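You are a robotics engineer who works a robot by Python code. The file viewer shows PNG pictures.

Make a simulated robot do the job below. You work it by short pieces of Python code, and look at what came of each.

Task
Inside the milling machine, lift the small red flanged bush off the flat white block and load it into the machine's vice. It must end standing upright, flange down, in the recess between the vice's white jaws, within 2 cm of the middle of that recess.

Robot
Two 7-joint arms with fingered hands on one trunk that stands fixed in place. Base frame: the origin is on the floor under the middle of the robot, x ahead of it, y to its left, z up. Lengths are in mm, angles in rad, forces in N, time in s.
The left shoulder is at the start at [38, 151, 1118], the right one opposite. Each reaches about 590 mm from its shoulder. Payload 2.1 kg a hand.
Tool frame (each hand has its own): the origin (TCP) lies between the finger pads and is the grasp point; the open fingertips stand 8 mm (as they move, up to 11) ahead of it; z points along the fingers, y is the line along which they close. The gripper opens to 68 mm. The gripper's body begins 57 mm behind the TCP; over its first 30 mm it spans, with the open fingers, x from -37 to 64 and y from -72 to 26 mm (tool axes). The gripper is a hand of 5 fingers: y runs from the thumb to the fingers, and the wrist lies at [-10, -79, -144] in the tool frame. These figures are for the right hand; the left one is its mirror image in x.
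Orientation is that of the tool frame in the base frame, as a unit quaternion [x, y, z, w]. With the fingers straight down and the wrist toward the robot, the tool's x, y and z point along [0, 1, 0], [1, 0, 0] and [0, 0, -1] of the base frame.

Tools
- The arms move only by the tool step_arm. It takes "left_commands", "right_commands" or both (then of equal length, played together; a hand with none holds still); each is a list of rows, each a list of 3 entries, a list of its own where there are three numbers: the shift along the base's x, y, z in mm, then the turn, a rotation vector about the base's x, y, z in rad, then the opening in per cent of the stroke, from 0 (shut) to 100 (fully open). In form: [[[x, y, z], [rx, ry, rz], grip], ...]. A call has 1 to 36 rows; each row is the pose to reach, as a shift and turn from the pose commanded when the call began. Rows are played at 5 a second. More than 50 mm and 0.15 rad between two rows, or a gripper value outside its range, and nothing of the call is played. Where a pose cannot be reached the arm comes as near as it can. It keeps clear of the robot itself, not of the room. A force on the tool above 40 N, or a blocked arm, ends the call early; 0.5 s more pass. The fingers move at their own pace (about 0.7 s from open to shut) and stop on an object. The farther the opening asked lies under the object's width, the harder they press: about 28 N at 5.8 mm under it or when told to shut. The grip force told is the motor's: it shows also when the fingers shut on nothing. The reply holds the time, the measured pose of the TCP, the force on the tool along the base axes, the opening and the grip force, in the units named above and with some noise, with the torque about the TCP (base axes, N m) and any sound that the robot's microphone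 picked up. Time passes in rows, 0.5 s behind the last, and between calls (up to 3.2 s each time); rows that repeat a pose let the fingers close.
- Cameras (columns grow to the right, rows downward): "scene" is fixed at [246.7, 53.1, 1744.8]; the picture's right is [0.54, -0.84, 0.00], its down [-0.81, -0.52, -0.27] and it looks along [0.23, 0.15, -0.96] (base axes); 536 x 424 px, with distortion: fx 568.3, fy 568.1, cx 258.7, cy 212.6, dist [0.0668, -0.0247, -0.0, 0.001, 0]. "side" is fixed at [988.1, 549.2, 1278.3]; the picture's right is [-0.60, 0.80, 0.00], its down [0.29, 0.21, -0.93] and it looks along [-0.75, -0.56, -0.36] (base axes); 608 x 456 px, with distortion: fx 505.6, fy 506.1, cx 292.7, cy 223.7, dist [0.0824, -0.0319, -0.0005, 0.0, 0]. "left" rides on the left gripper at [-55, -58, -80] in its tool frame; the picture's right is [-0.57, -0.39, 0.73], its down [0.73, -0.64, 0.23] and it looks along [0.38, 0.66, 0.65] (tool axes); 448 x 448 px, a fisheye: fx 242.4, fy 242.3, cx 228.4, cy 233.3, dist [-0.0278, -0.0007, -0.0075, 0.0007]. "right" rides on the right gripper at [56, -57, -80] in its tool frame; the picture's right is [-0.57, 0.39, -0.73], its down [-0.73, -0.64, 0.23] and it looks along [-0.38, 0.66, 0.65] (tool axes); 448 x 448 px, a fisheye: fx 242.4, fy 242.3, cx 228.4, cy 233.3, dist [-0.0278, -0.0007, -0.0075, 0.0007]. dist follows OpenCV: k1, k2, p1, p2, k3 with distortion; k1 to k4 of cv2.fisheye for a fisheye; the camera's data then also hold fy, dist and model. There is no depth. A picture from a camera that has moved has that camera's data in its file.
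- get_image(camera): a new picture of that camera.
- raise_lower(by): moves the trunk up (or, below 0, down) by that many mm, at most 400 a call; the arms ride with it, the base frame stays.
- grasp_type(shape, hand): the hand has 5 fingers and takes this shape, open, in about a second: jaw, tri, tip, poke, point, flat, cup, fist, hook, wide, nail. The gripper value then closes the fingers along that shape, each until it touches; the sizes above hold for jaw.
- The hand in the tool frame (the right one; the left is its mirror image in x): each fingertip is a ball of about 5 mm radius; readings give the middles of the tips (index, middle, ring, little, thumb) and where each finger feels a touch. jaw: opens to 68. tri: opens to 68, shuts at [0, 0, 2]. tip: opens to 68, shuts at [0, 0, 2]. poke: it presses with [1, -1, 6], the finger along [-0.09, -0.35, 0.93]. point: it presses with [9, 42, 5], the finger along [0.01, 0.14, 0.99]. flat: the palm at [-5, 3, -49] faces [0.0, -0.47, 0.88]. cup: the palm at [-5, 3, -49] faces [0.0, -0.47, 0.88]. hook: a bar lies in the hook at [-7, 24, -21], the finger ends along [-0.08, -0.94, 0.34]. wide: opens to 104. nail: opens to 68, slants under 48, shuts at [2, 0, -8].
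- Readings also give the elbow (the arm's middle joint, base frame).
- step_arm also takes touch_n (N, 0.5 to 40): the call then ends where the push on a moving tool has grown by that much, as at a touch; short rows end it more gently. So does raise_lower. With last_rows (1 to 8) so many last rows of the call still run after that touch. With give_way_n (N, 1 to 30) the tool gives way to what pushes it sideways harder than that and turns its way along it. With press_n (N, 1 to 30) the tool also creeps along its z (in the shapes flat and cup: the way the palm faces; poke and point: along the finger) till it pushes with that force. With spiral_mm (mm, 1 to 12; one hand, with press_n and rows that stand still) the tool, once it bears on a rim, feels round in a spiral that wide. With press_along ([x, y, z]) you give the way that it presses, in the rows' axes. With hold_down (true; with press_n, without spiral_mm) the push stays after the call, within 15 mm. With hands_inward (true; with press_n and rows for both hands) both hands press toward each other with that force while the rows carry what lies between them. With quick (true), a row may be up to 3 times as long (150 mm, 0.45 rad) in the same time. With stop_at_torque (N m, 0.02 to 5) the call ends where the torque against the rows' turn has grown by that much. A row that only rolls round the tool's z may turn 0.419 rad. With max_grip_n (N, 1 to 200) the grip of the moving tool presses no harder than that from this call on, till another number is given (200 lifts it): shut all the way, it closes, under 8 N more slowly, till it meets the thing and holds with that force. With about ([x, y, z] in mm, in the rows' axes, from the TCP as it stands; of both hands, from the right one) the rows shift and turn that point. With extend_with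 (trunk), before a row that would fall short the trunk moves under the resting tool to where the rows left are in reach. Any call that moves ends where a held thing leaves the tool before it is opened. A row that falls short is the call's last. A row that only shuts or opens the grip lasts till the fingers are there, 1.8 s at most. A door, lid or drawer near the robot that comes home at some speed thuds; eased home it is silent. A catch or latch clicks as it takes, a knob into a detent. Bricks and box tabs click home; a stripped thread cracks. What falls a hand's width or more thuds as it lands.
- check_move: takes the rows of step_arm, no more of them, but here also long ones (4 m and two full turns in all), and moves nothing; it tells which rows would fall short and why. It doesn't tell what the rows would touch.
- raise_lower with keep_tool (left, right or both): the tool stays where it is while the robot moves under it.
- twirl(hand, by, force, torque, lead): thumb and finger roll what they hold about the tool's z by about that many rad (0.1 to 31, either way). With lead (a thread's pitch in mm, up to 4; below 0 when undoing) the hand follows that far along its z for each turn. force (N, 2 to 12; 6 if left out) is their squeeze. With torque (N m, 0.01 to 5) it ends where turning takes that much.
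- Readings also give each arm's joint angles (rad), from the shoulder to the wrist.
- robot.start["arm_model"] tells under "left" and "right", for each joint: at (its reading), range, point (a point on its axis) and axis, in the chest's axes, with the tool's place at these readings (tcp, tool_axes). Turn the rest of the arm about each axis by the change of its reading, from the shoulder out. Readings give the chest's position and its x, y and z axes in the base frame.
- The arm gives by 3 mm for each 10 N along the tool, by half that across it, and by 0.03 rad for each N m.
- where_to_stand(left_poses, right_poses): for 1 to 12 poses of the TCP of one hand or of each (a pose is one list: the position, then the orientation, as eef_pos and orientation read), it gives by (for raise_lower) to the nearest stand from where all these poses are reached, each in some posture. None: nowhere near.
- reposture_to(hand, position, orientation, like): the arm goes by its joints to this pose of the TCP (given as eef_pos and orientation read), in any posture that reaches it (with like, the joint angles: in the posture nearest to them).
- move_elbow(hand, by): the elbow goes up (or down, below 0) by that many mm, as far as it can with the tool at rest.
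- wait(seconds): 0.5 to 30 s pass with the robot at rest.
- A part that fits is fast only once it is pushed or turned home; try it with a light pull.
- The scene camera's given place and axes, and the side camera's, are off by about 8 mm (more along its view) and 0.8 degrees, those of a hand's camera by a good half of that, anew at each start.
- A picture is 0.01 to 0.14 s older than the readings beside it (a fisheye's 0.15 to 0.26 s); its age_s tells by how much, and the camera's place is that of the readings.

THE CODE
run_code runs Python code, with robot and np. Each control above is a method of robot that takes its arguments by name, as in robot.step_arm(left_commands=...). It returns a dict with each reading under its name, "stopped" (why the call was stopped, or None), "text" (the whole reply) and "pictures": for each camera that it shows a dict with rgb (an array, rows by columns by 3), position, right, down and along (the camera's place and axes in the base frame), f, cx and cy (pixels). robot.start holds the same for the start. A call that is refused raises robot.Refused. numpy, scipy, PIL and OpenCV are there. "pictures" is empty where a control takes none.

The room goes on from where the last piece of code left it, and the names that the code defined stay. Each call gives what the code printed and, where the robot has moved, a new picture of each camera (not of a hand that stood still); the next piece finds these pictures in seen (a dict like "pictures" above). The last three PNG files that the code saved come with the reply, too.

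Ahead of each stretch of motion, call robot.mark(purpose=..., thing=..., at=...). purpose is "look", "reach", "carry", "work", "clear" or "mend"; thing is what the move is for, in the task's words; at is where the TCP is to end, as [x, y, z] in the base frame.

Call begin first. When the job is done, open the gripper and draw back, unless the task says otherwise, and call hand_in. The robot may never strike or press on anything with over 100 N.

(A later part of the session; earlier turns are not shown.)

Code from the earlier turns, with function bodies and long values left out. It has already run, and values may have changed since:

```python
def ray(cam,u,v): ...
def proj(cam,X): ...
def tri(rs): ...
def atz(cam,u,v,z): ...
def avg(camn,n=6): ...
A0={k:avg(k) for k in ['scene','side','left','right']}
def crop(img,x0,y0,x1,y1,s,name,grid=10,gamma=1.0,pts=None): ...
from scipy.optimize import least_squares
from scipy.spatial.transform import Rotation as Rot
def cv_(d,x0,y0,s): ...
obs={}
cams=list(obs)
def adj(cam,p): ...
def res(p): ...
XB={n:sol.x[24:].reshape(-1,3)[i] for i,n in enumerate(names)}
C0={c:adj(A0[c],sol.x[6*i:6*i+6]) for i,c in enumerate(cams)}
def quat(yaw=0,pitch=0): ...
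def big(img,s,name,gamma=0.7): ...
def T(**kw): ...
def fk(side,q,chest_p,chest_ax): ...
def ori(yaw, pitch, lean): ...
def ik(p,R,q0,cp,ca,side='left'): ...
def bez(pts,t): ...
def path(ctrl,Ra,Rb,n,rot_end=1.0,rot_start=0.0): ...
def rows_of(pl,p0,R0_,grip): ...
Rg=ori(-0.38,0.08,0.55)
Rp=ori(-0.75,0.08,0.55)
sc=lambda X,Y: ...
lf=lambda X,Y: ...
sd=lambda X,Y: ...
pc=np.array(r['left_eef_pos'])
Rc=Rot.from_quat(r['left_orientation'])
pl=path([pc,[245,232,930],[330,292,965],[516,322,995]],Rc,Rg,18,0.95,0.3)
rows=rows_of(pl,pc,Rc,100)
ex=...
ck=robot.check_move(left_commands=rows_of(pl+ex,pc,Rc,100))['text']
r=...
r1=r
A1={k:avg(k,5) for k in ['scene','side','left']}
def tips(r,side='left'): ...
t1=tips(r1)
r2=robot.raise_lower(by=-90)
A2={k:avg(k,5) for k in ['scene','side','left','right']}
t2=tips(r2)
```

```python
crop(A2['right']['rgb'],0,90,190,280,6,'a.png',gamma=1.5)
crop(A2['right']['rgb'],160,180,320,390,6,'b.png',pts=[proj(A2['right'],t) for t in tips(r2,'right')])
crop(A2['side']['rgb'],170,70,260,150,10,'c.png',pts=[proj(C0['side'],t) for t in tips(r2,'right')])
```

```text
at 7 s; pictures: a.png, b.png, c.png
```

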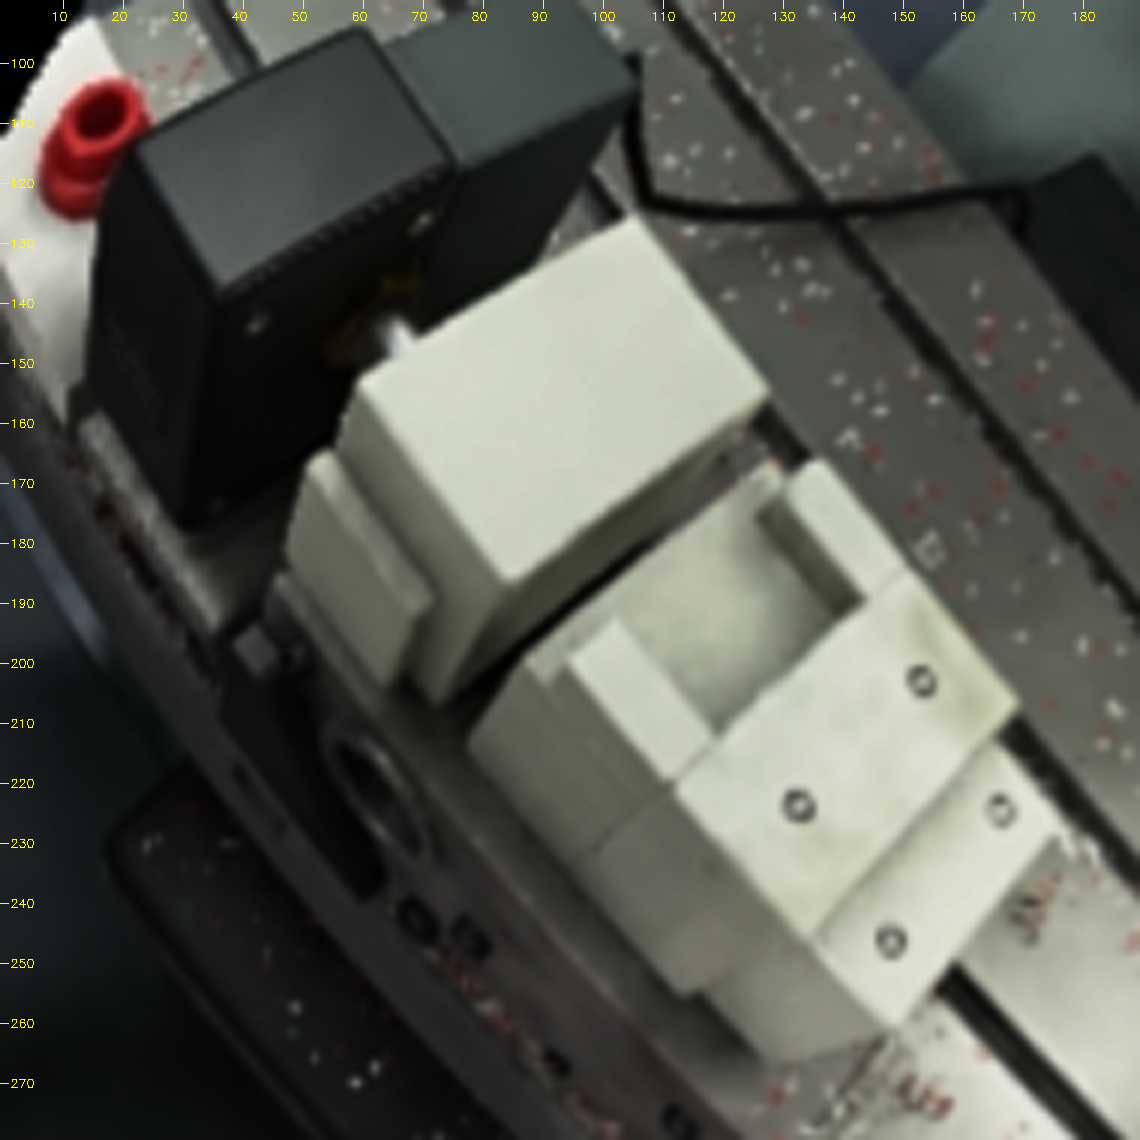

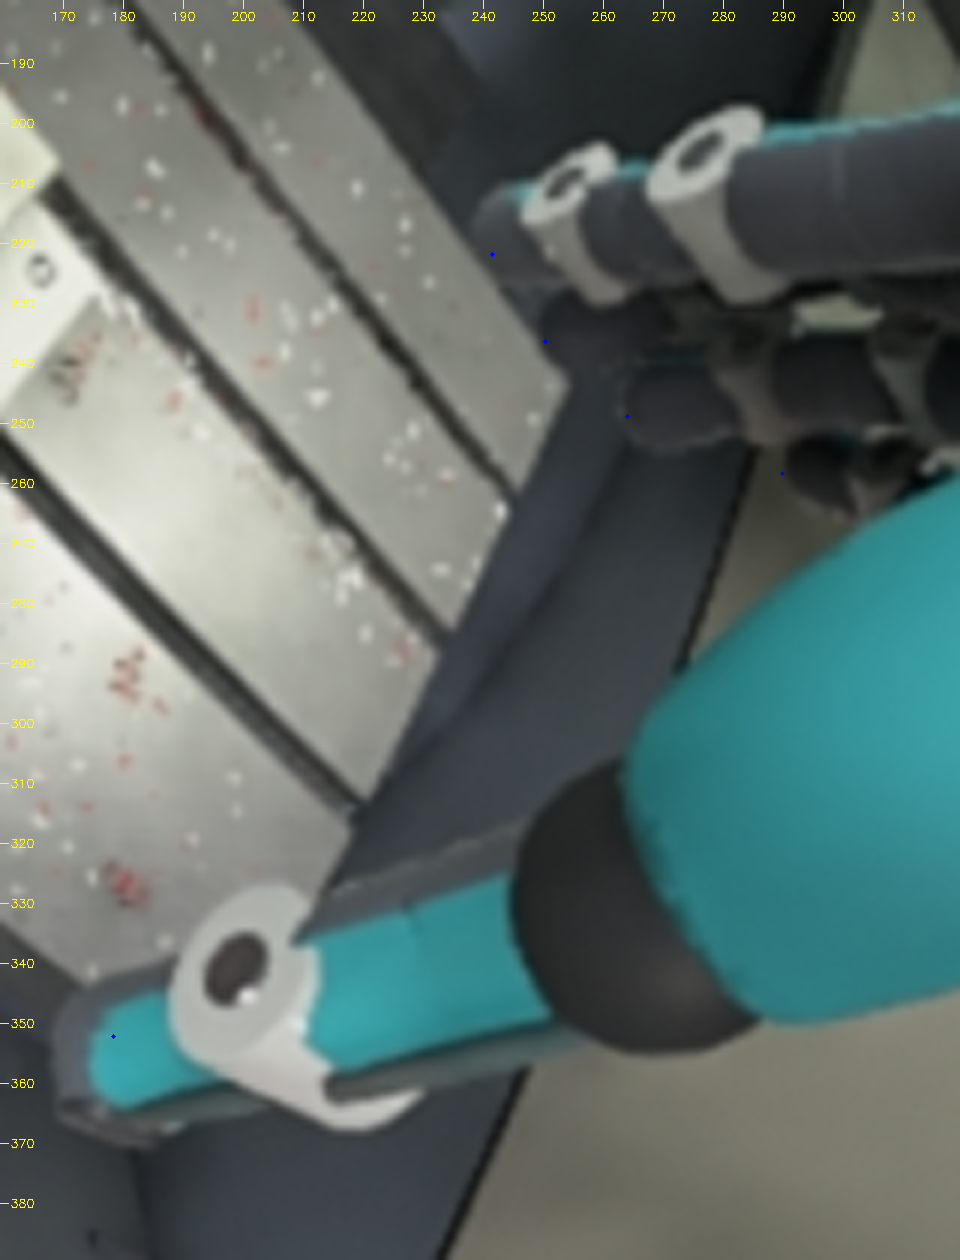

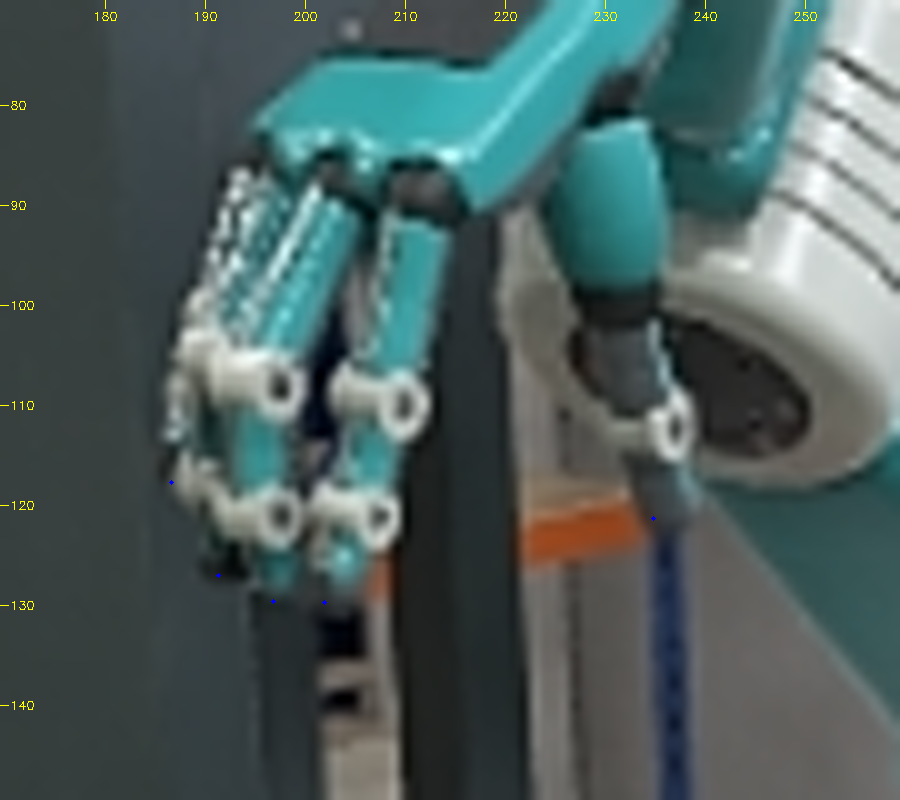

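```python
# views: (camera name, cam dict, observations, known points)
views={}
for c in ['scene','side','left','right']: views[c+'0']=[c,A0[c],dict(obs[c]),[]]
views['side0'][2].update(cv_(dict(bfm=(121,360),flc=(607,277+0)),295,370,8)); views['side0'][2].pop('flc')
views['side0'][2].update(cv_(dict(flnb=(607,274),flff=(458,470)),130,240,8))
views['scene0'][2].update(cv_(dict(flfi=(694,392)),280,130,8))
views['right0'][2].update(cv_(dict(flfi=(742,613)),0,110,7))
views['left0'][2].update(cv_(dict(flfi=(398,292),flfb=(452,225)),265,65,6))
views['side0'][2].pop('flnb');views['side0'][2].pop('flff');views['left0'][2].pop('flfb')
views['left1']=['left',A1['left'],cv_(dict(bush=(425,633),bfp=(286,924),bnp=(570,1112),bfm=(425,122),tc=(595,1150)),340,130,6),[]]
views['left2']=['left',A2['left'],cv_(dict(bush=(312,512),bfp=(229,840),bnp=(558,1138)),290,170,6),[]]
views['right2']=['right',A2['right'],cv_(dict(s1=(922,681),s2=(798,806),s3=(1001,810),s4=(891,941),mA=(633,211),mB=(771,392),mC=(508,584),mD=(356,383),fi=(783,487),fb=(866,598),ni=(615,617),nb=(723,731),fo=(820,458),no=(567,657),flfi=(755,517),bush=(101,112)),0,90,6),[]]
k=lambda X,Y,x0,y0,s:(x0+X/s-.5,y0+Y/s-.5)
views['left1'][3]=[(t1[0],k(377,245,160,180,6)),(t1[1],k(312,335,160,180,6)),(t1[4],k(768,1040,160,180,6))]
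tr=tips(r2,'right')
views['right2'][3]=[(tr[0],k(519,243,160,180,6)),(tr[2],k(665,408,160,180,6)),(tr[4],k(125,1050,160,180,6))]
views['side0'][3]=[(t1[0],k(200,686,325,240,10)),(t1[1],k(265,690,325,240,10)),(t1[4],k(748,553,325,240,10)),(t2[0],k(301,430,305,320,8)),(t2[1],k(352,437,305,320,8)),(t2[4],k(718,298,305,320,8)),(tr[0],k(335,580,170,70,10)),(tr[4],k(665,505,170,70,10))]
names=sorted({n for v in views.values() for n in v[2]})
vn=list(views)
def adj2(cam,pm,pv):
    Rm=np.array([cam['right'],cam['down'],cam['along']]).T
    return adj(cam,np.r_[Rm@pm[:3]+pv[:3],Rm@pm[3:]+pv[3:]])
def camsof(p):
    return {v:adj2(views[v][1],p[6*cams.index(views[v][0]):][:6],p[24+6*i:][:6]) for i,v in enumerate(vn)}
NP=24+6*len(vn)
def res2(p,verbose=False):
    r=[];X=dict(zip(names,p[NP:].reshape(-1,3)));CC=camsof(p)
    for i,c in enumerate(cams):
        q=p[6*i:6*i+6];s=(6,.009) if c in('scene','side') else (3,.006)
        r+=list(q[:3]/s[0])+list(q[3:]/s[1])
    for i,v in enumerate(vn):
        q=p[24+6*i:][:6];s=(0.01,1e-5) if views[v][0] in('scene','side') else (0.7,.002)
        r+=list(q[:3]/s[0])+list(q[3:]/s[1])
        for n,uv in views[v][2].items():
            e=proj(CC[v],X[n])-uv; r+=list(e/(0.4 if v not in('left1','left2') else 0.6))
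            if verbose and np.linalg.norm(e)>0.9: print(v,n,e.round(1))
        for Xk,uv in views[v][3]:
            e=proj(CC[v],Xk)-uv; r+=list(e/0.9)
            if verbose: print(v,'tip',e.round(1))
    return np.array(r)
Xi=[tri([ray(views[v][1],*views[v][2][n]) for v in vn if n in views[v][2]])[0] for n in names]
sol2=least_squares(res2,np.r_[np.zeros(NP),np.ravel(Xi)],loss='soft_l1',x_scale='jac')
res2(sol2.x,True);print(sol2.x[:24].reshape(4,6).round(4))
XB=dict(zip(names,sol2.x[NP:].reshape(-1,3)));CC=camsof(sol2.x)
for n in names: print(n,XB[n].round(1))
PM={c:sol2.x[6*i:6*i+6] for i,c in enumerate(cams)}
def fix(c,cam): return adj2(cam,PM[c],np.zeros(6))
def circ(c,rad,z,n=48): return [np.array([c[0]+rad*np.cos(a),c[1]+rad*np.sin(a),z]) for a in np.linspace(0,2*np.pi,n,endpoint=False)]
b=XB['bush'];zb=np.mean([XB[n][2] for n in ['bfp','bnp','bnm','bfm']])
mod=circ(b,15.5,b[2])+circ(b,10,b[2])+circ(b,21.7,zb)+circ(b,21.7,zb+10)+circ(b,15.5,zb+10)
crop(A2['left']['rgb'],310,200,410,300,9,'a.png',pts=[proj(CC['left2'],x) for x in mod])
crop(A2['side']['rgb'],340,390,395,445,14,'b.png',pts=[proj(CC['side0'],x) for x in mod])
```

```text
scene0 mD [0.  0.9]
side0 tip [ 0.9 -0.4]
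side0 tip [-0.  -0.8]
side0 tip [-0.3 -0.2]
side0 tip [0.5 0.5]
side0 tip [-0.6  0.9]
side0 tip [-0.3  1. ]
side0 tip [-0.1  0.3]
side0 tip [-0.1 -0.4]
left0 nb [-1.1 -0.2]
left0 flfi [ 1.3 -0.1]
right0 flfi [-0.9  0.5]
left1 tip [ 1.  -0.9]
left1 tip [-0.5 -0.5]
left1 tip [-0.2  0.9]
right2 nb [-1.   0.7]
right2 tip [-0.3 -0.5]
right2 tip [-1.8 -0.2]
right2 tip [0.7 0.3]
[[-1.52420e+00  6.81640e+00  9.88390e+00 -9.90000e-03  4.60000e-03
  -1.06000e-02]
 [ 6.80600e-01 -1.00954e+01 -8.60300e+00 -2.00000e-04  4.20000e-03
  -3.20000e-03]
 [-1.03080e+00  5.67800e-01  3.65580e+00 -6.30000e-03 -4.40000e-03
  -1.40000e-03]
 [-9.76700e-01 -1.69730e+00  2.05720e+00 -7.80000e-03  3.00000e-04
  -1.80000e-03]]
bfm [542.5 252.  813.6]
bfp [540.5 390.3 816. ]
bnm [472.6 251.9 814. ]
bnp [472.1 391.1 813.8]
bush [516.3 322.4 841.4]
fb [557.9  30.1 952.6]
fi [558.6  62.6 952.3]
flfi [558.6  62.1 937.8]
fo [573.6  62.8 951.5]
mA [573.9 140.9 951.9]
mB [573.9  83.1 951.7]
mC [489.5  83.4 952.9]
mD [489.6 140.2 952.8]
nb [505.5  29.6 952.4]
ni [504.7  63.  952.2]
no [489.8  63.  953.4]
s1 [554.6   6.4 953.7]
s2 [508.7   6.4 953.8]
s3 [554.7 -30.7 944.4]
s4 [508.8 -30.6 944.2]
tc [468.7 410.8 787.2]
at 7 s; pictures: a.png, b.png
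```

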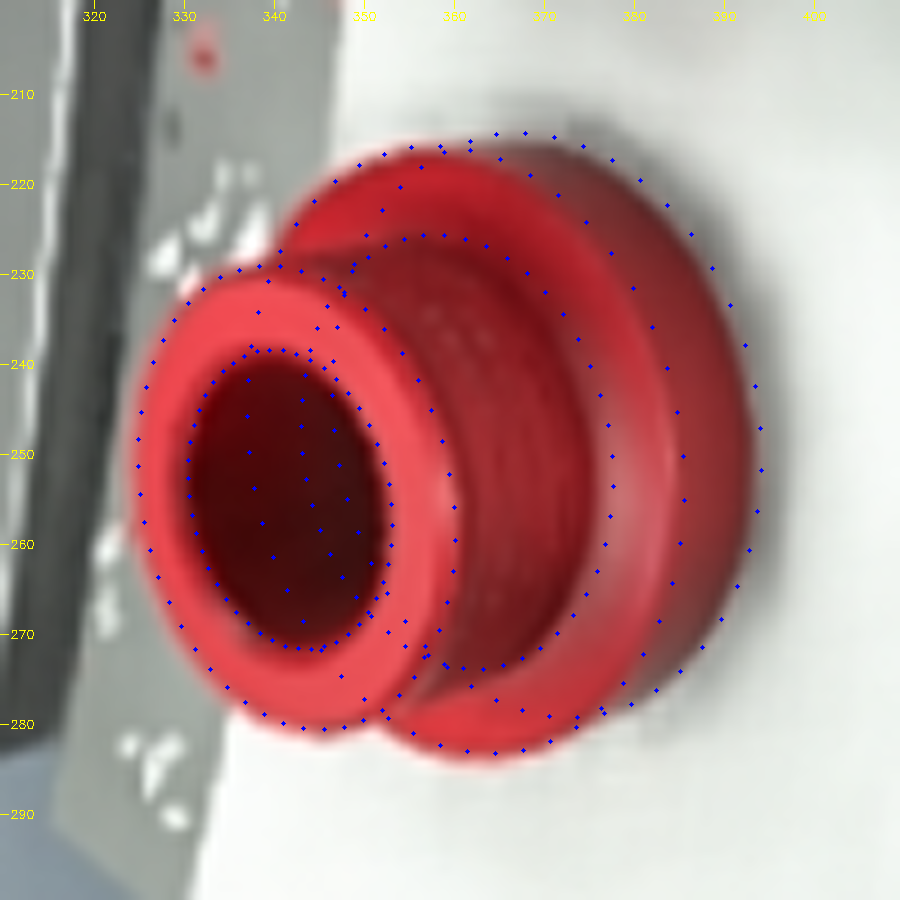

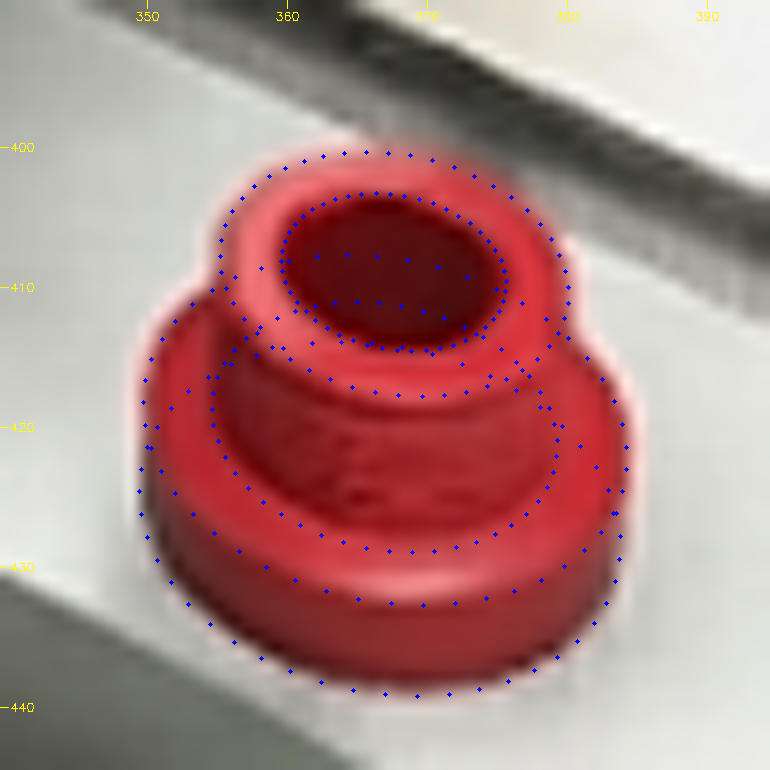

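```python
Rg=ori(-0.38,0.06,0.47)
off=Rg.apply([0,0,2.0]);pg=np.array([b[0]-off[0],b[1]-off[1],836.3]);print(pg)
pc=np.array(r2['left_eef_pos']);Rc=Rot.from_quat(r2['left_orientation'])
pl=path([pc,[pg[0],pg[1],880],pg],Rc,Rg,7,0.7)
rows=rows_of(pl,pc,Rc,np.linspace(96,78,7))
ck=robot.check_move(left_commands=rows)['text'];print(ck)
if ck.startswith('every row'):
    robot.mark(purpose="reach",thing="small red flanged bush",at=[float(x) for x in pg])
    r3=robot.step_arm(left_commands=rows);print(r3['text'])
    A3={k:avg(k,4) for k in ['side','left']};t3=tips(r3);print(t3.round(1))
    crop(A3['left']['rgb'],180,180,360,380,6,'a.png',pts=[proj(fix('left',A3['left']),x) for x in circ(b,15.5,b[2])+list(t3)],gamma=0.8)
    crop(A3['side']['rgb'],325,370,420,450,11,'b.png',pts=[proj(CC['side0'],x) for x in t3])
```

```text
[515.89841787 321.63828254 836.3       ]
every row is in reach
left fingertips at the last pose, as now bent (base frame): [[550.0, 304.0, 833.0], [555.0, 314.0, 838.0], [508.0, 324.0, 875.0], [509.0, 328.0, 881.0], [480.0, 337.0, 832.0]]
time: 9.2
left_eef_pos: [515.4, 321.3, 836.4]
left_orientation: [0.799, 0.552, 0.212, -0.107]
left_contact_force: [0.0, -0.5, 0.3]
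left_wrist_torque: [0.05, 0.01, 0.03]
left_opening: 54.6
left_finger_force: 0.0
left_shape: tri
left_fingertips: [[-5.3, 31.1, 2.8], [5.7, 31.3, 2.8], [16.9, -5.3, -36.3], [24.4, -6.3, -41.8], [0.8, -30.7, 2.4]]
left_joint angles: [1.049, 0.597, -0.353, 0.965, 0.613, -0.969, -0.604]
left_elbow: [211.6, 263.5, 935.0]
right_eef_pos: [414.8, -14.3, 1150.8]
right_orientation: [0.707, 0.707, -0.002, -0.001]
right_contact_force: [-0.1, 0.3, -0.6]
right_wrist_torque: [-0.02, 0.02, 0.0]
right_opening: 67.7
right_finger_force: 0.1
right_shape: jaw
right_fingertips: [[3.9, 38.6, 2.0], [-7.0, 38.7, 3.1], [-18.2, 38.9, 0.4], [-28.4, 37.7, -12.4], [-0.2, -39.1, 0.6]]
right_joint angles: [2.395, 0.051, -1.417, 0.764, -1.648, 1.717, -2.429]
right_elbow: [212.6, -135.4, 1173.1]
left joints allow a turn about the tool's z of: [0.349, -1.571]
trunk travel left (down, up): [-269.0, 635.0]
chest position: [32.9, 0.7, 1033.5]
chest axes: [[0.9917, -0.0002, -0.1285], [0.0, 1.0, -0.0015], [0.1285, 0.0015, 0.9917]]
[[543.3 306.6 833.5]
 [546.8 315.7 838.5]
 [507.5 322.7 876. ]
 [507.7 327.1 884.2]
 [487.7 334.2 832.7]]
at 9 s; pictures: scene, left, side, a.png, b.png
```

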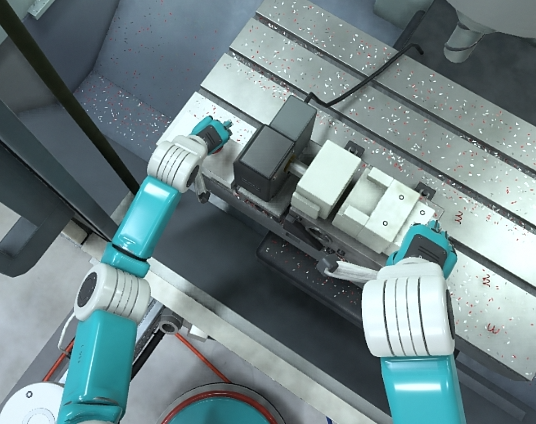

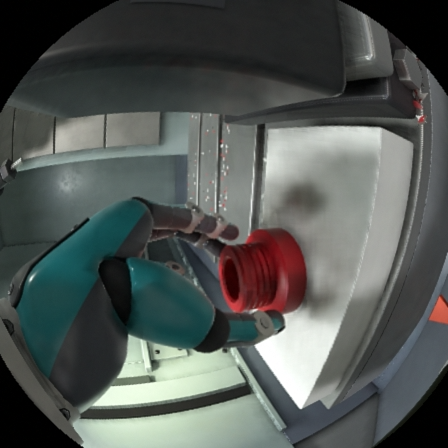

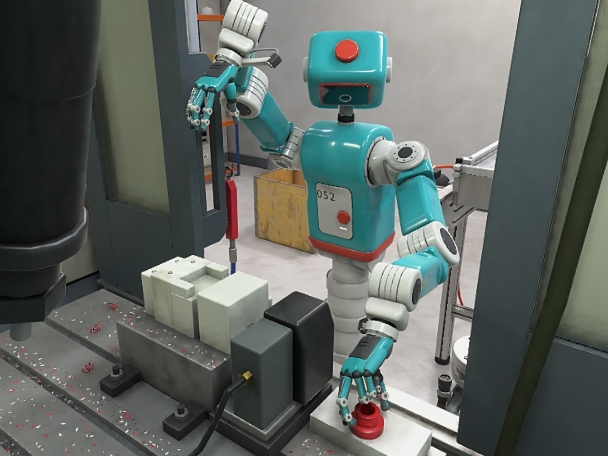

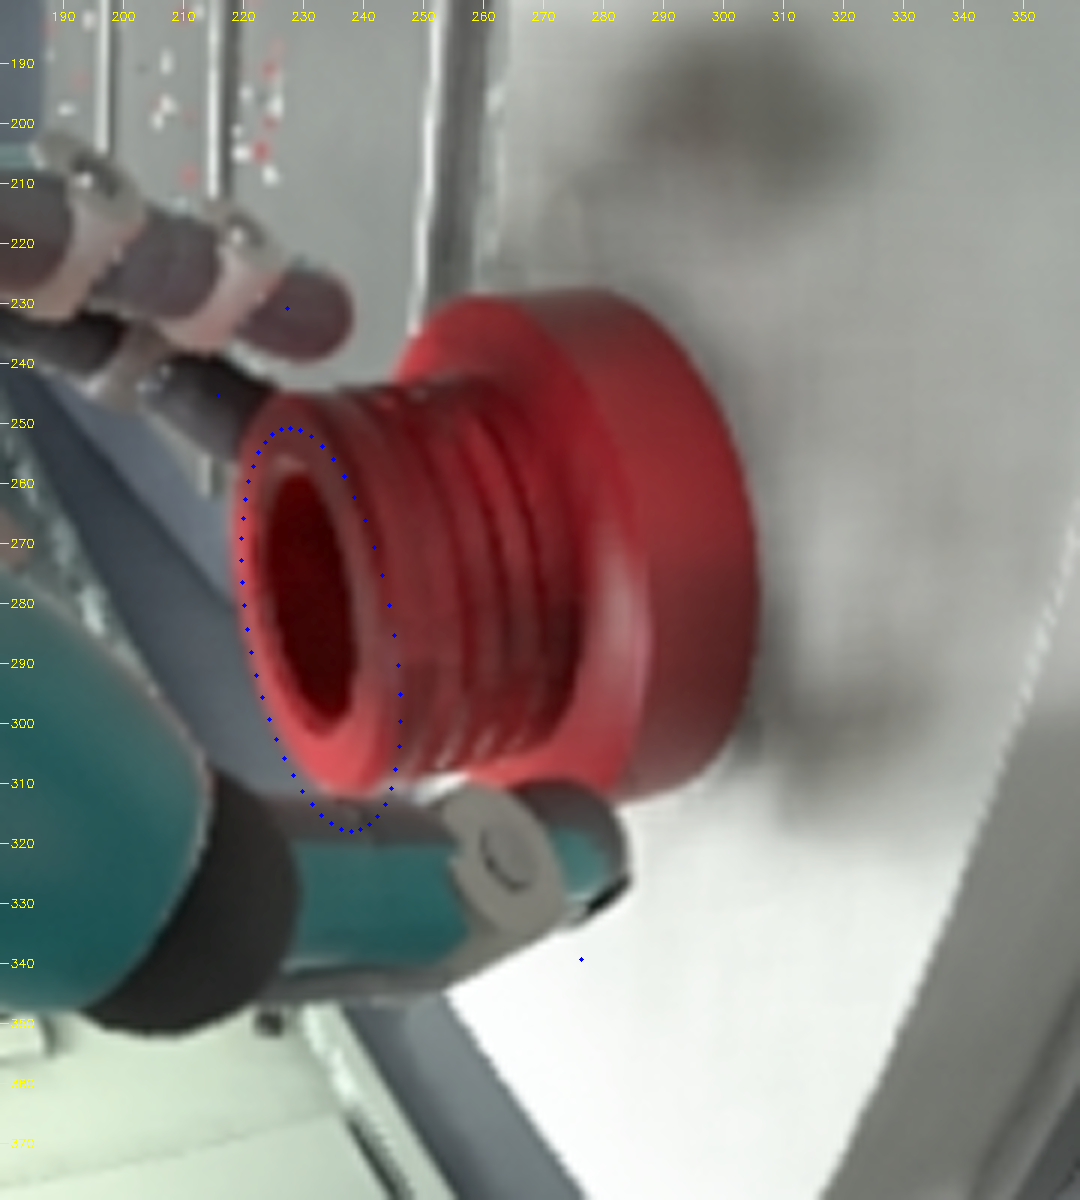

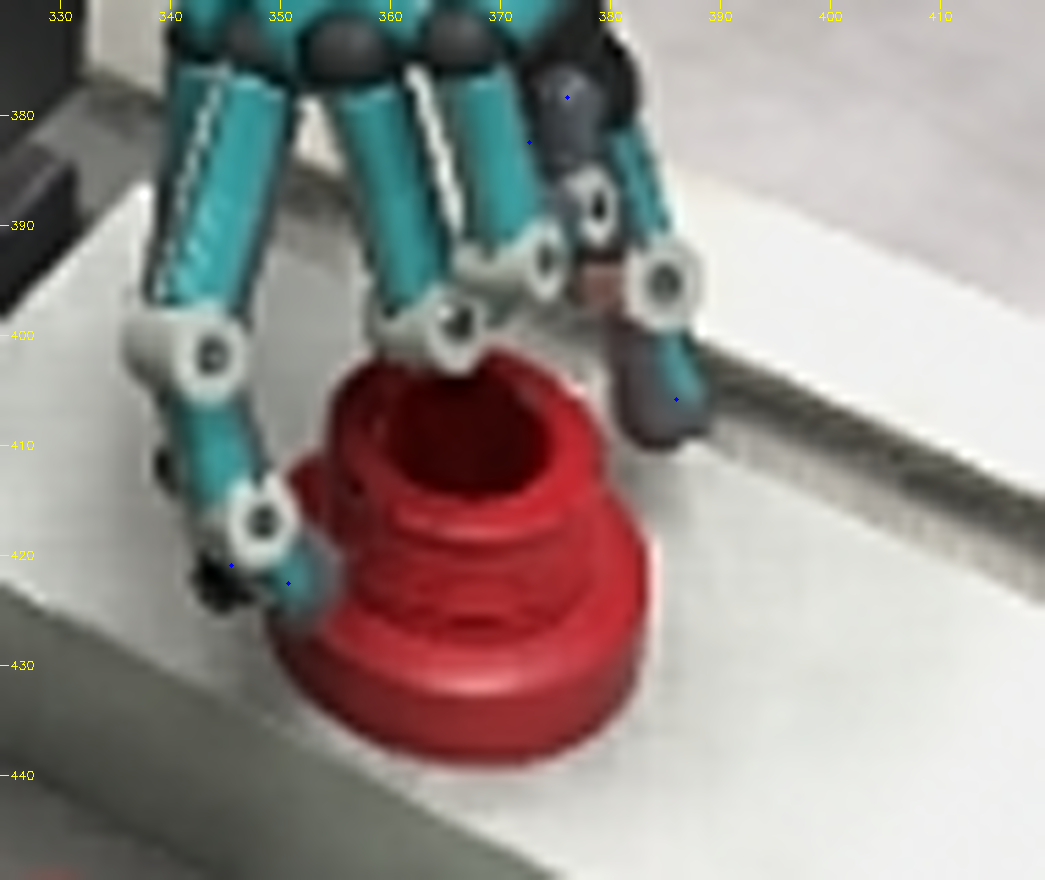

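```python
g=robot.get_image(camera='left');print(g['text']);print([k_ for k_ in g.keys()])
L3=fix('left',A3['left'])
R3=Rot.from_quat(r3['left_orientation']);p3=np.array(r3['left_eef_pos'])
print('cam in tool',R3.inv().apply(A3['left']['position']-p3),R3.inv().apply(A3['left']['along']),R3.inv().apply(A3['left']['down']))
print('cam in tool (move reply)',[R3.inv().apply(v['position']-p3) for kk,v in r3['pictures'].items() if kk=='left'])
for nm,a,c in [('thumb',k(560,851,180,180,6),k(660,402,325,370,11)),('index',k(302,315,180,180,6),k(232,570,325,370,11)),('bush',k(310,602,180,180,6),k(466,430,325,370,11))]:
    X,e=tri([ray(L3,*a),ray(CC['side0'],*c)]);print(nm,X.round(1),R3.inv().apply(X-p3).round(1),np.round(e,1))
crop(g['pictures']['left']['rgb'],120,180,330,380,5,'a.png',gamma=0.8)
```

```text
taken
['stopped', 'text', 'taken', 'pictures']
cam in tool [-53.81057511 -57.40224793 -80.05381902] [0.37606529 0.66401786 0.64634234] [ 0.73180902 -0.64068864  0.23244017]
cam in tool (move reply) []
thumb [491.9 331.2 832.7] [ -0.5 -25.7   2.1] [2.8 2.8]
index [542.7 306.8 832.3] [-5.8 30.5  3.8] [0.3 0.3]
bush [516.9 320.9 841.3] [ 2.3  1.8 -4.2] [0.7 0.7]
at 9 s; pictures: a.png
```

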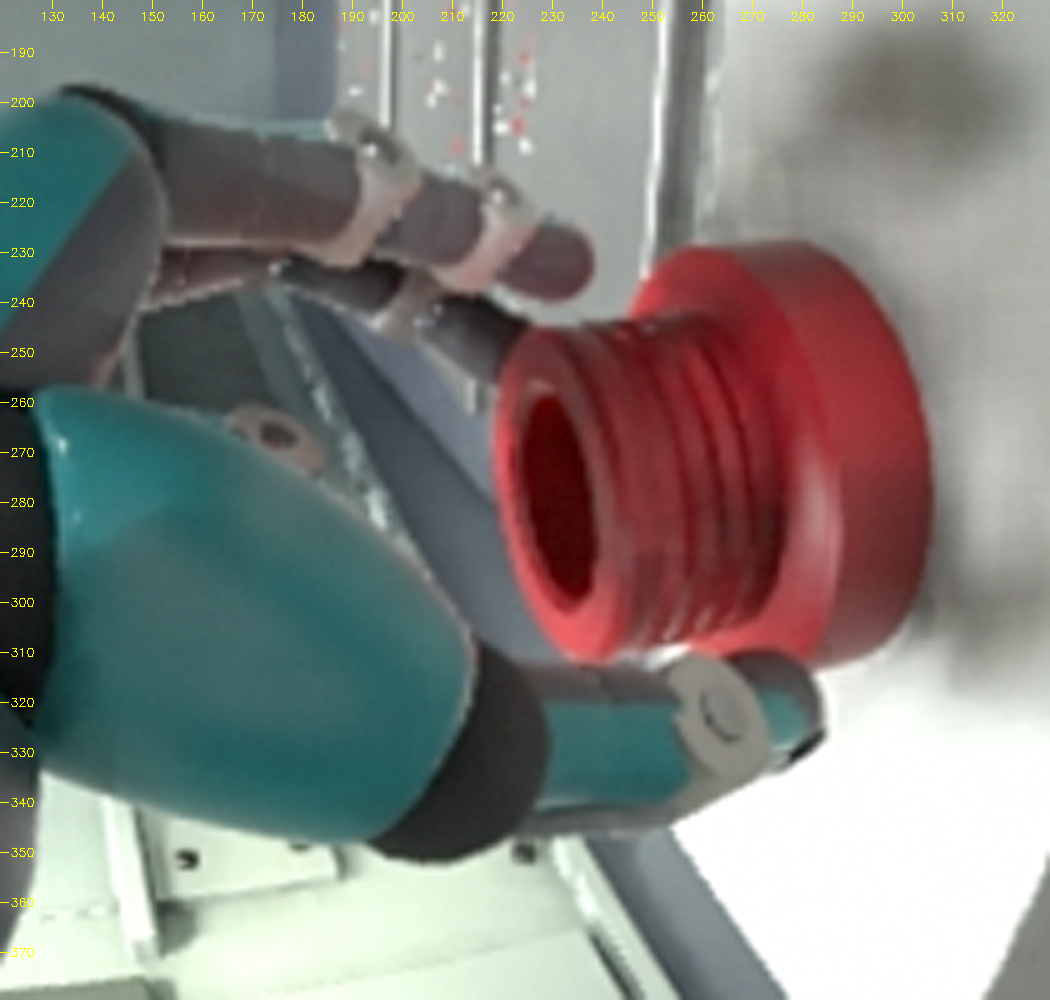

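```python
R1=Rot.from_quat(r1['left_orientation']);p1=np.array(r1['left_eef_pos'])
R2=Rot.from_quat(r2['left_orientation']);p2=np.array(r2['left_eef_pos'])
S3=avg('side',4)
crop(S3['rgb'],360,365,405,420,16,'a.png',gamma=0.8)
crop(A2['side']['rgb'],365,315,410,370,16,'b.png',gamma=0.8)
print(np.abs(S3['rgb'].astype(int)-A3['side']['rgb'])[380:415,375:395].max())
# where the thumb ball would lie, on the left camera's ray, for several tool x
o,d=ray(L3,*k(560,851,180,180,6))
for s in range(92,120,4):
    X=o+s*d;print(s,R3.inv().apply(X-p3).round(1),proj(CC['side0'],X).round(1))
```

```text
2
92 [ -7.1 -26.4  -5.7] [378.2 399.6]
96 [ -5.1 -25.2  -2.4] [379.  402.6]
100 [ -3.1 -24.    0.8] [379.8 405.7]
104 [ -1.1 -22.7   4. ] [380.7 408.8]
108 [  1.  -21.5   7.2] [381.5 411.9]
112 [  3.  -20.3  10.5] [382.4 415. ]
116 [  5.  -19.1  13.7] [383.2 418.2]
at 9 s; pictures: a.png, b.png
```

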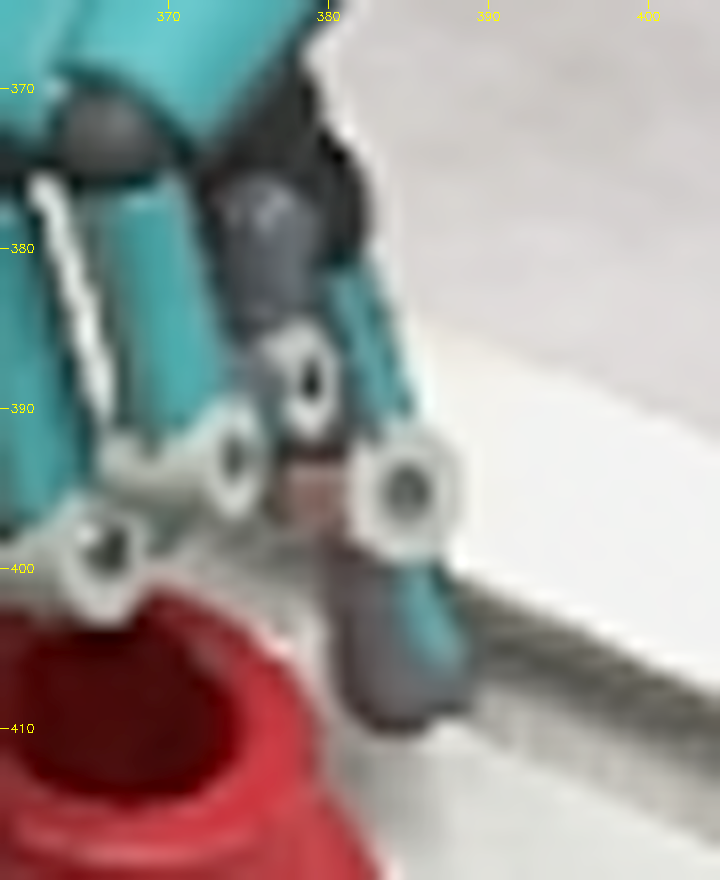

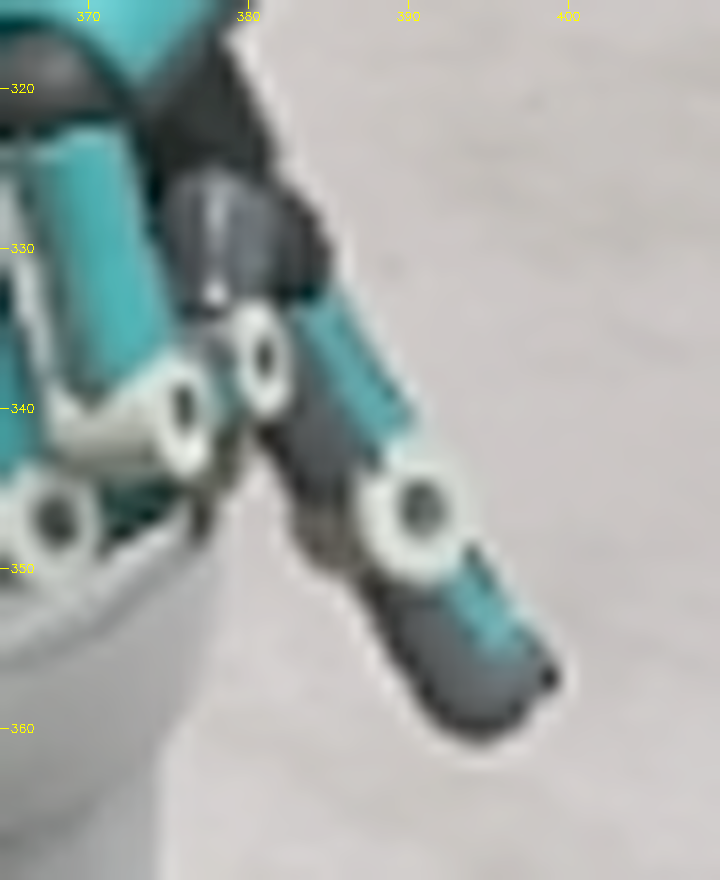

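```python
robot.mark(purpose="reach",thing="small red flanged bush",at=[float(x) for x in pg])
r4=robot.step_arm(left_commands=[[[0.6,0.3,0],[0,0,0],0]],max_grip_n=14);print(r4['text'])
A4={k_:avg(k_,3) for k_ in ['side','left']};t4=tips(r4);print(t4.round(1))
crop(A4['left']['rgb'],180,180,360,380,5,'a.png',pts=[proj(fix('left',A4['left']),x) for x in circ(b,15.5,b[2])+circ(b,21.5,zb)+list(t4)],gamma=0.8)
crop(A4['side']['rgb'],325,370,420,450,11,'b.png',pts=[proj(CC['side0'],x) for x in list(t4)+circ(b,15.5,b[2])+circ(b,21.5,zb)])
```

```text
time: 10.9
left_eef_pos: [515.9, 321.9, 836.1]
left_orientation: [0.799, 0.552, 0.211, -0.106]
left_contact_force: [-0.7, -0.3, 0.0]
left_wrist_torque: [-0.02, 0.01, 0.0]
left_opening: 25.2
left_finger_force: 14.2
left_shape: tri
left_fingertips: [[-4.9, 13.8, 3.4], [5.7, 13.2, 2.9], [16.6, -4.7, -37.4], [22.5, -5.4, -42.2], [0.4, -23.2, 2.0]]
left_touch: [[-6.5, 11.5, 3.4], [4.5, 11.9, 2.1], -, -, [-0.7, -20.2, 2.8]]
left_joint angles: [1.054, 0.595, -0.354, 0.953, 0.614, -0.965, -0.609]
left_elbow: [208.8, 264.0, 938.5]
right_eef_pos: [414.9, -14.2, 1150.7]
right_orientation: [0.707, 0.707, -0.002, -0.001]
right_contact_force: [0.3, -0.5, -0.6]
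right_wrist_torque: [-0.04, -0.01, 0.0]
right_opening: 67.7
right_finger_force: 0.0
right_shape: jaw
right_fingertips: [[3.9, 38.6, 2.0], [-7.0, 38.7, 3.1], [-18.2, 38.9, 0.4], [-28.4, 37.7, -12.4], [-0.2, -39.1, 0.6]]
right_joint angles: [2.395, 0.051, -1.419, 0.764, -1.648, 1.717, -2.429]
right_elbow: [212.6, -135.4, 1173.1]
left joints allow a turn about the tool's z of: [0.349, -1.571]
trunk travel left (down, up): [-269.0, 635.0]
chest position: [32.8, 0.7, 1033.5]
chest axes: [[0.9917, -0.0002, -0.1285], [0.0, 1.0, -0.0014], [0.1285, 0.0014, 0.9917]]
[[528.  314.1 831.7]
 [530.5 323.  837. ]
 [508.3 322.5 876.6]
 [508.4 325.7 883.5]
 [494.9 331.6 833. ]]
at 11 s; pictures: scene, left, side, a.png, b.png
```

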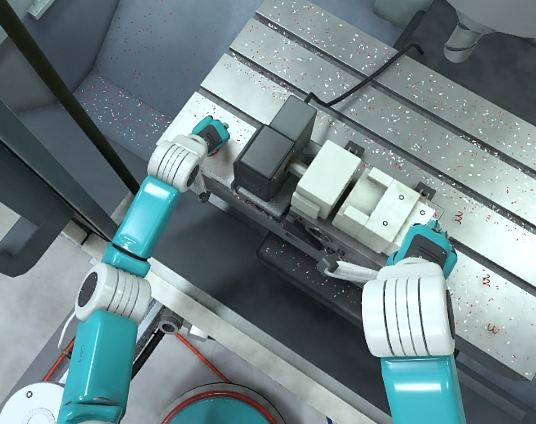

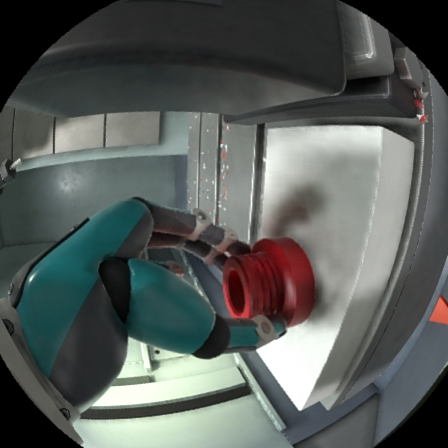

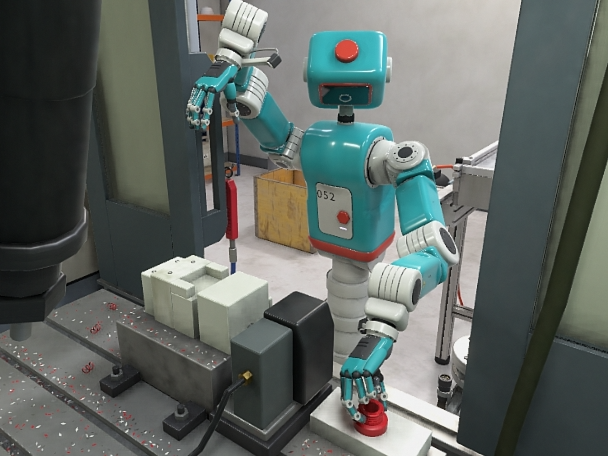

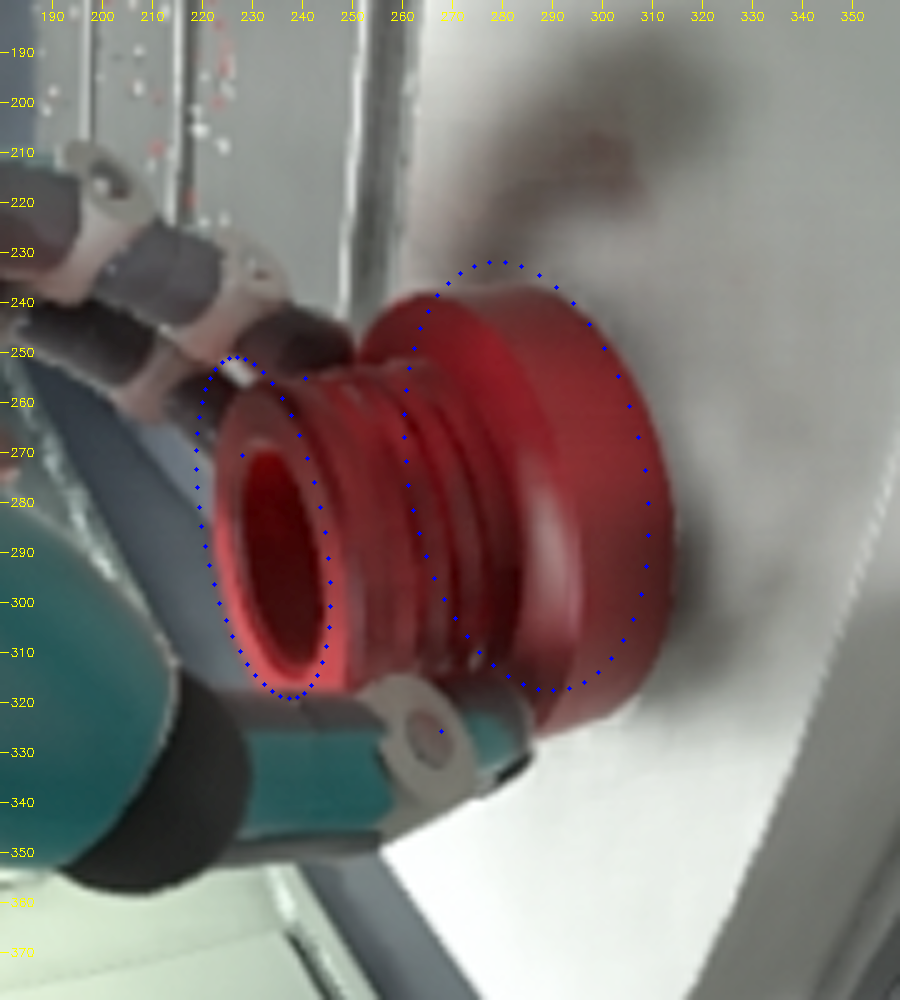

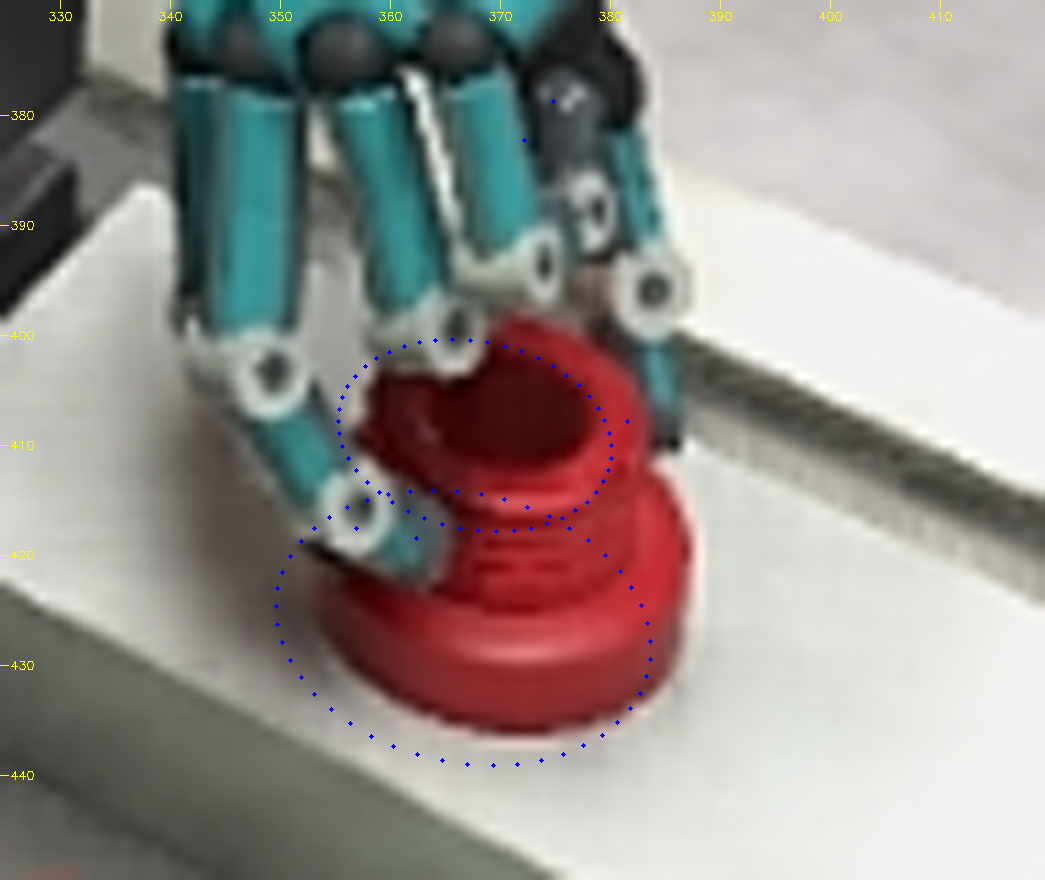

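```python
R4=Rot.from_quat(r4['left_orientation']);p4=np.array(r4['left_eef_pos'])
X,e=tri([ray(fix('left',A4['left']),*k(277,567,180,180,5)),ray(CC['side0'],*k(512,405,325,370,11))]);print(X,e)
bt=R4.inv().apply(np.array([511.8,323.8,841.4])-p4);print('bush top in tool',bt)
Rp=Rot.from_euler('z',-0.37)*R4
rec=np.array([531.7,56.0])
ph=np.r_[rec-Rp.apply(bt)[:2],987];print(ph)
pl=path([p4,[p4[0],p4[1]+3,1010],[518,330,1040],[530,130,1020],[ph[0],ph[1]+5,1010],ph],R4,Rp,18,0.9,0.3)
for p,R in pl: print(p.round(0),(p+R.apply([10,-79,-144])).round(0),round(np.linalg.norm(p+R.apply([10,-79,-144])-[53,150,1031])))
rows=rows_of(pl,p4,R4,0)
print(robot.check_move(left_commands=rows+rows_of([(ph-[0,0,28],Rp)],p4,R4,0))['text'])
```

```text
[510.44009587 323.4300771  841.6825291 ] [np.float64(0.6449270980886428), np.float64(0.6449270980886594)]
bush top in tool [ 2.76972495 -4.16515374 -4.8466605 ]
[534.8354728   52.74595477 987.        ]
[516. 322. 839.] [414. 301. 967.] 397
[516. 322. 849.] [414. 302. 976.] 395
[516. 322. 864.] [414. 302. 991.] 394
[516. 322. 885.] [ 414.  302. 1012.] 392
[516. 322. 910.] [ 414.  301. 1038.] 392
[517. 318. 940.] [ 415.  298. 1067.] 392
[518. 308. 971.] [ 415.  289. 1098.] 394
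[520. 285. 996.] [ 416.  272. 1124.] 394
[ 522.  252. 1011.] [ 418.  244. 1138.] 392
[ 524.  217. 1016.] [ 420.  214. 1144.] 390
[ 527.  182. 1017.] [ 423.  185. 1145.] 388
[ 529.  149. 1016.] [ 425.  157. 1143.] 389
[ 531.  120. 1012.] [ 427.  132. 1140.] 390
[ 532.   95. 1008.] [ 430.  111. 1135.] 393
[ 534.   75. 1003.] [ 431.   92. 1130.] 395
[534.  61. 996.] [ 432.   78. 1124.] 397
[535.  54. 990.] [ 432.   72. 1117.] 397
[535.  53. 987.] [ 432.   70. 1114.] 396
every row is in reach
left fingertips at the last pose, as now bent (base frame): [[544.0, 41.0, 954.0], [549.0, 49.0, 959.0], [529.0, 57.0, 998.0], [530.0, 61.0, 1006.0], [519.0, 69.0, 955.0]]
at 11 s; pictures: scene, side
```

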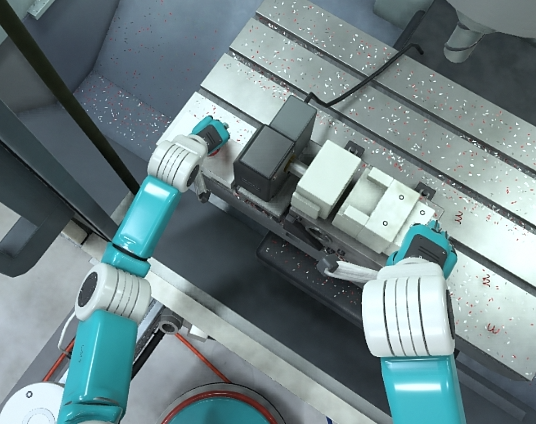

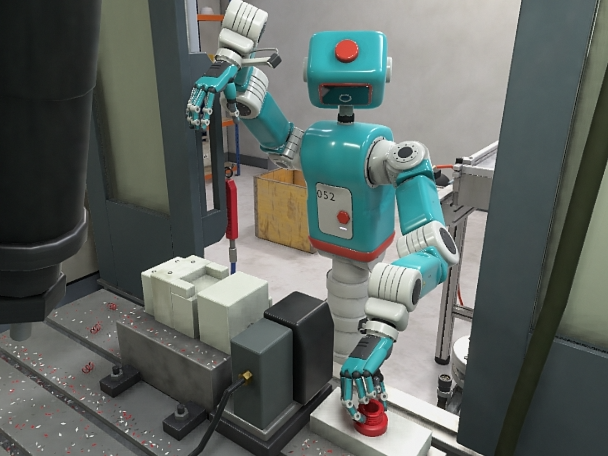

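```python
robot.mark(purpose="carry",thing="small red flanged bush",at=[float(x) for x in ph])
r5=robot.step_arm(left_commands=rows);print(r5['text'])
A5={k_:avg(k_,4) for k_ in ['side','left','right']};t5=tips(r5);print(t5.round(1))
R5=Rot.from_quat(r5['left_orientation']);p5=np.array(r5['left_eef_pos'])
bw=p5+R5.apply(bt);print('bush top',bw)
vp=[XB[n] for n in ['s1','s2','s3','s4','mA','mB','mC','mD','fi','fb','ni','nb','fo','no','flfi']]
mod=circ(bw,15.5,bw[2])+circ(bw,21.5,bw[2]-27)+circ(bw,21.5,bw[2]-16)
crop(A5['left']['rgb'],190,120,420,400,4,'a.png',pts=[proj(fix('left',A5['left']),x) for x in mod+vp],gamma=0.8)
crop(A5['side']['rgb'],160,220,260,310,10,'b.png',pts=[proj(CC['side0'],x) for x in mod+vp])
crop(A5['right']['rgb'],60,110,190,250,8,'c.png',pts=[proj(fix('right',A5['right']),x) for x in mod+vp])
```

```text
time: 15.6
left_eef_pos: [534.9, 52.4, 986.2]
left_orientation: [0.887, 0.398, 0.224, -0.067]
left_contact_force: [-0.4, 0.0, -0.9]
left_wrist_torque: [-0.02, -0.01, -0.04]
left_opening: 19.0
left_finger_force: 14.1
left_shape: tri
left_fingertips: [[-6.1, 12.8, 3.5], [5.0, 12.4, 3.0], [15.4, -2.5, -42.8], [23.8, -4.4, -45.8], [-0.8, -23.4, 2.1]]
left_touch: [[-5.6, 10.8, 2.8], [4.8, 10.3, 1.8], -, -, [-0.8, -21.1, 2.0]]
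left_joint angles: [1.534, 0.04, -0.579, 0.948, 0.497, -1.377, -0.403]
left_elbow: [268.9, 148.1, 1018.4]
right_eef_pos: [415.0, -15.6, 1150.4]
right_orientation: [0.707, 0.707, -0.002, -0.001]
right_contact_force: [-0.1, -0.4, 1.1]
right_wrist_torque: [0.0, 0.01, 0.0]
right_opening: 67.7
right_finger_force: 0.0
right_shape: jaw
right_fingertips: [[3.9, 38.6, 2.0], [-7.0, 38.7, 3.1], [-18.2, 38.9, 0.4], [-28.4, 37.7, -12.4], [-0.2, -39.1, 0.6]]
right_joint angles: [2.396, 0.051, -1.417, 0.766, -1.648, 1.717, -2.428]
right_elbow: [212.6, -135.4, 1173.1]
left joints allow a turn about the tool's z of: [0.349, -1.396]
trunk travel left (down, up): [-269.0, 635.0]
chest position: [33.2, 0.1, 1031.3]
chest axes: [[0.9917, 0.0, -0.1289], [0.0, 1.0, -0.0002], [0.1289, 0.0002, 0.9917]]
[[ 542.    40.7  981.1]
 [ 548.    48.3  986.5]
 [ 527.3   51.8 1031.1]
 [ 529.8   57.8 1037.5]
 [ 517.9   68.3  982.6]]
bush top [531.78005151  55.64024558 991.51758686]
at 16 s; pictures: scene, left, side, a.png, b.png, c.png
```

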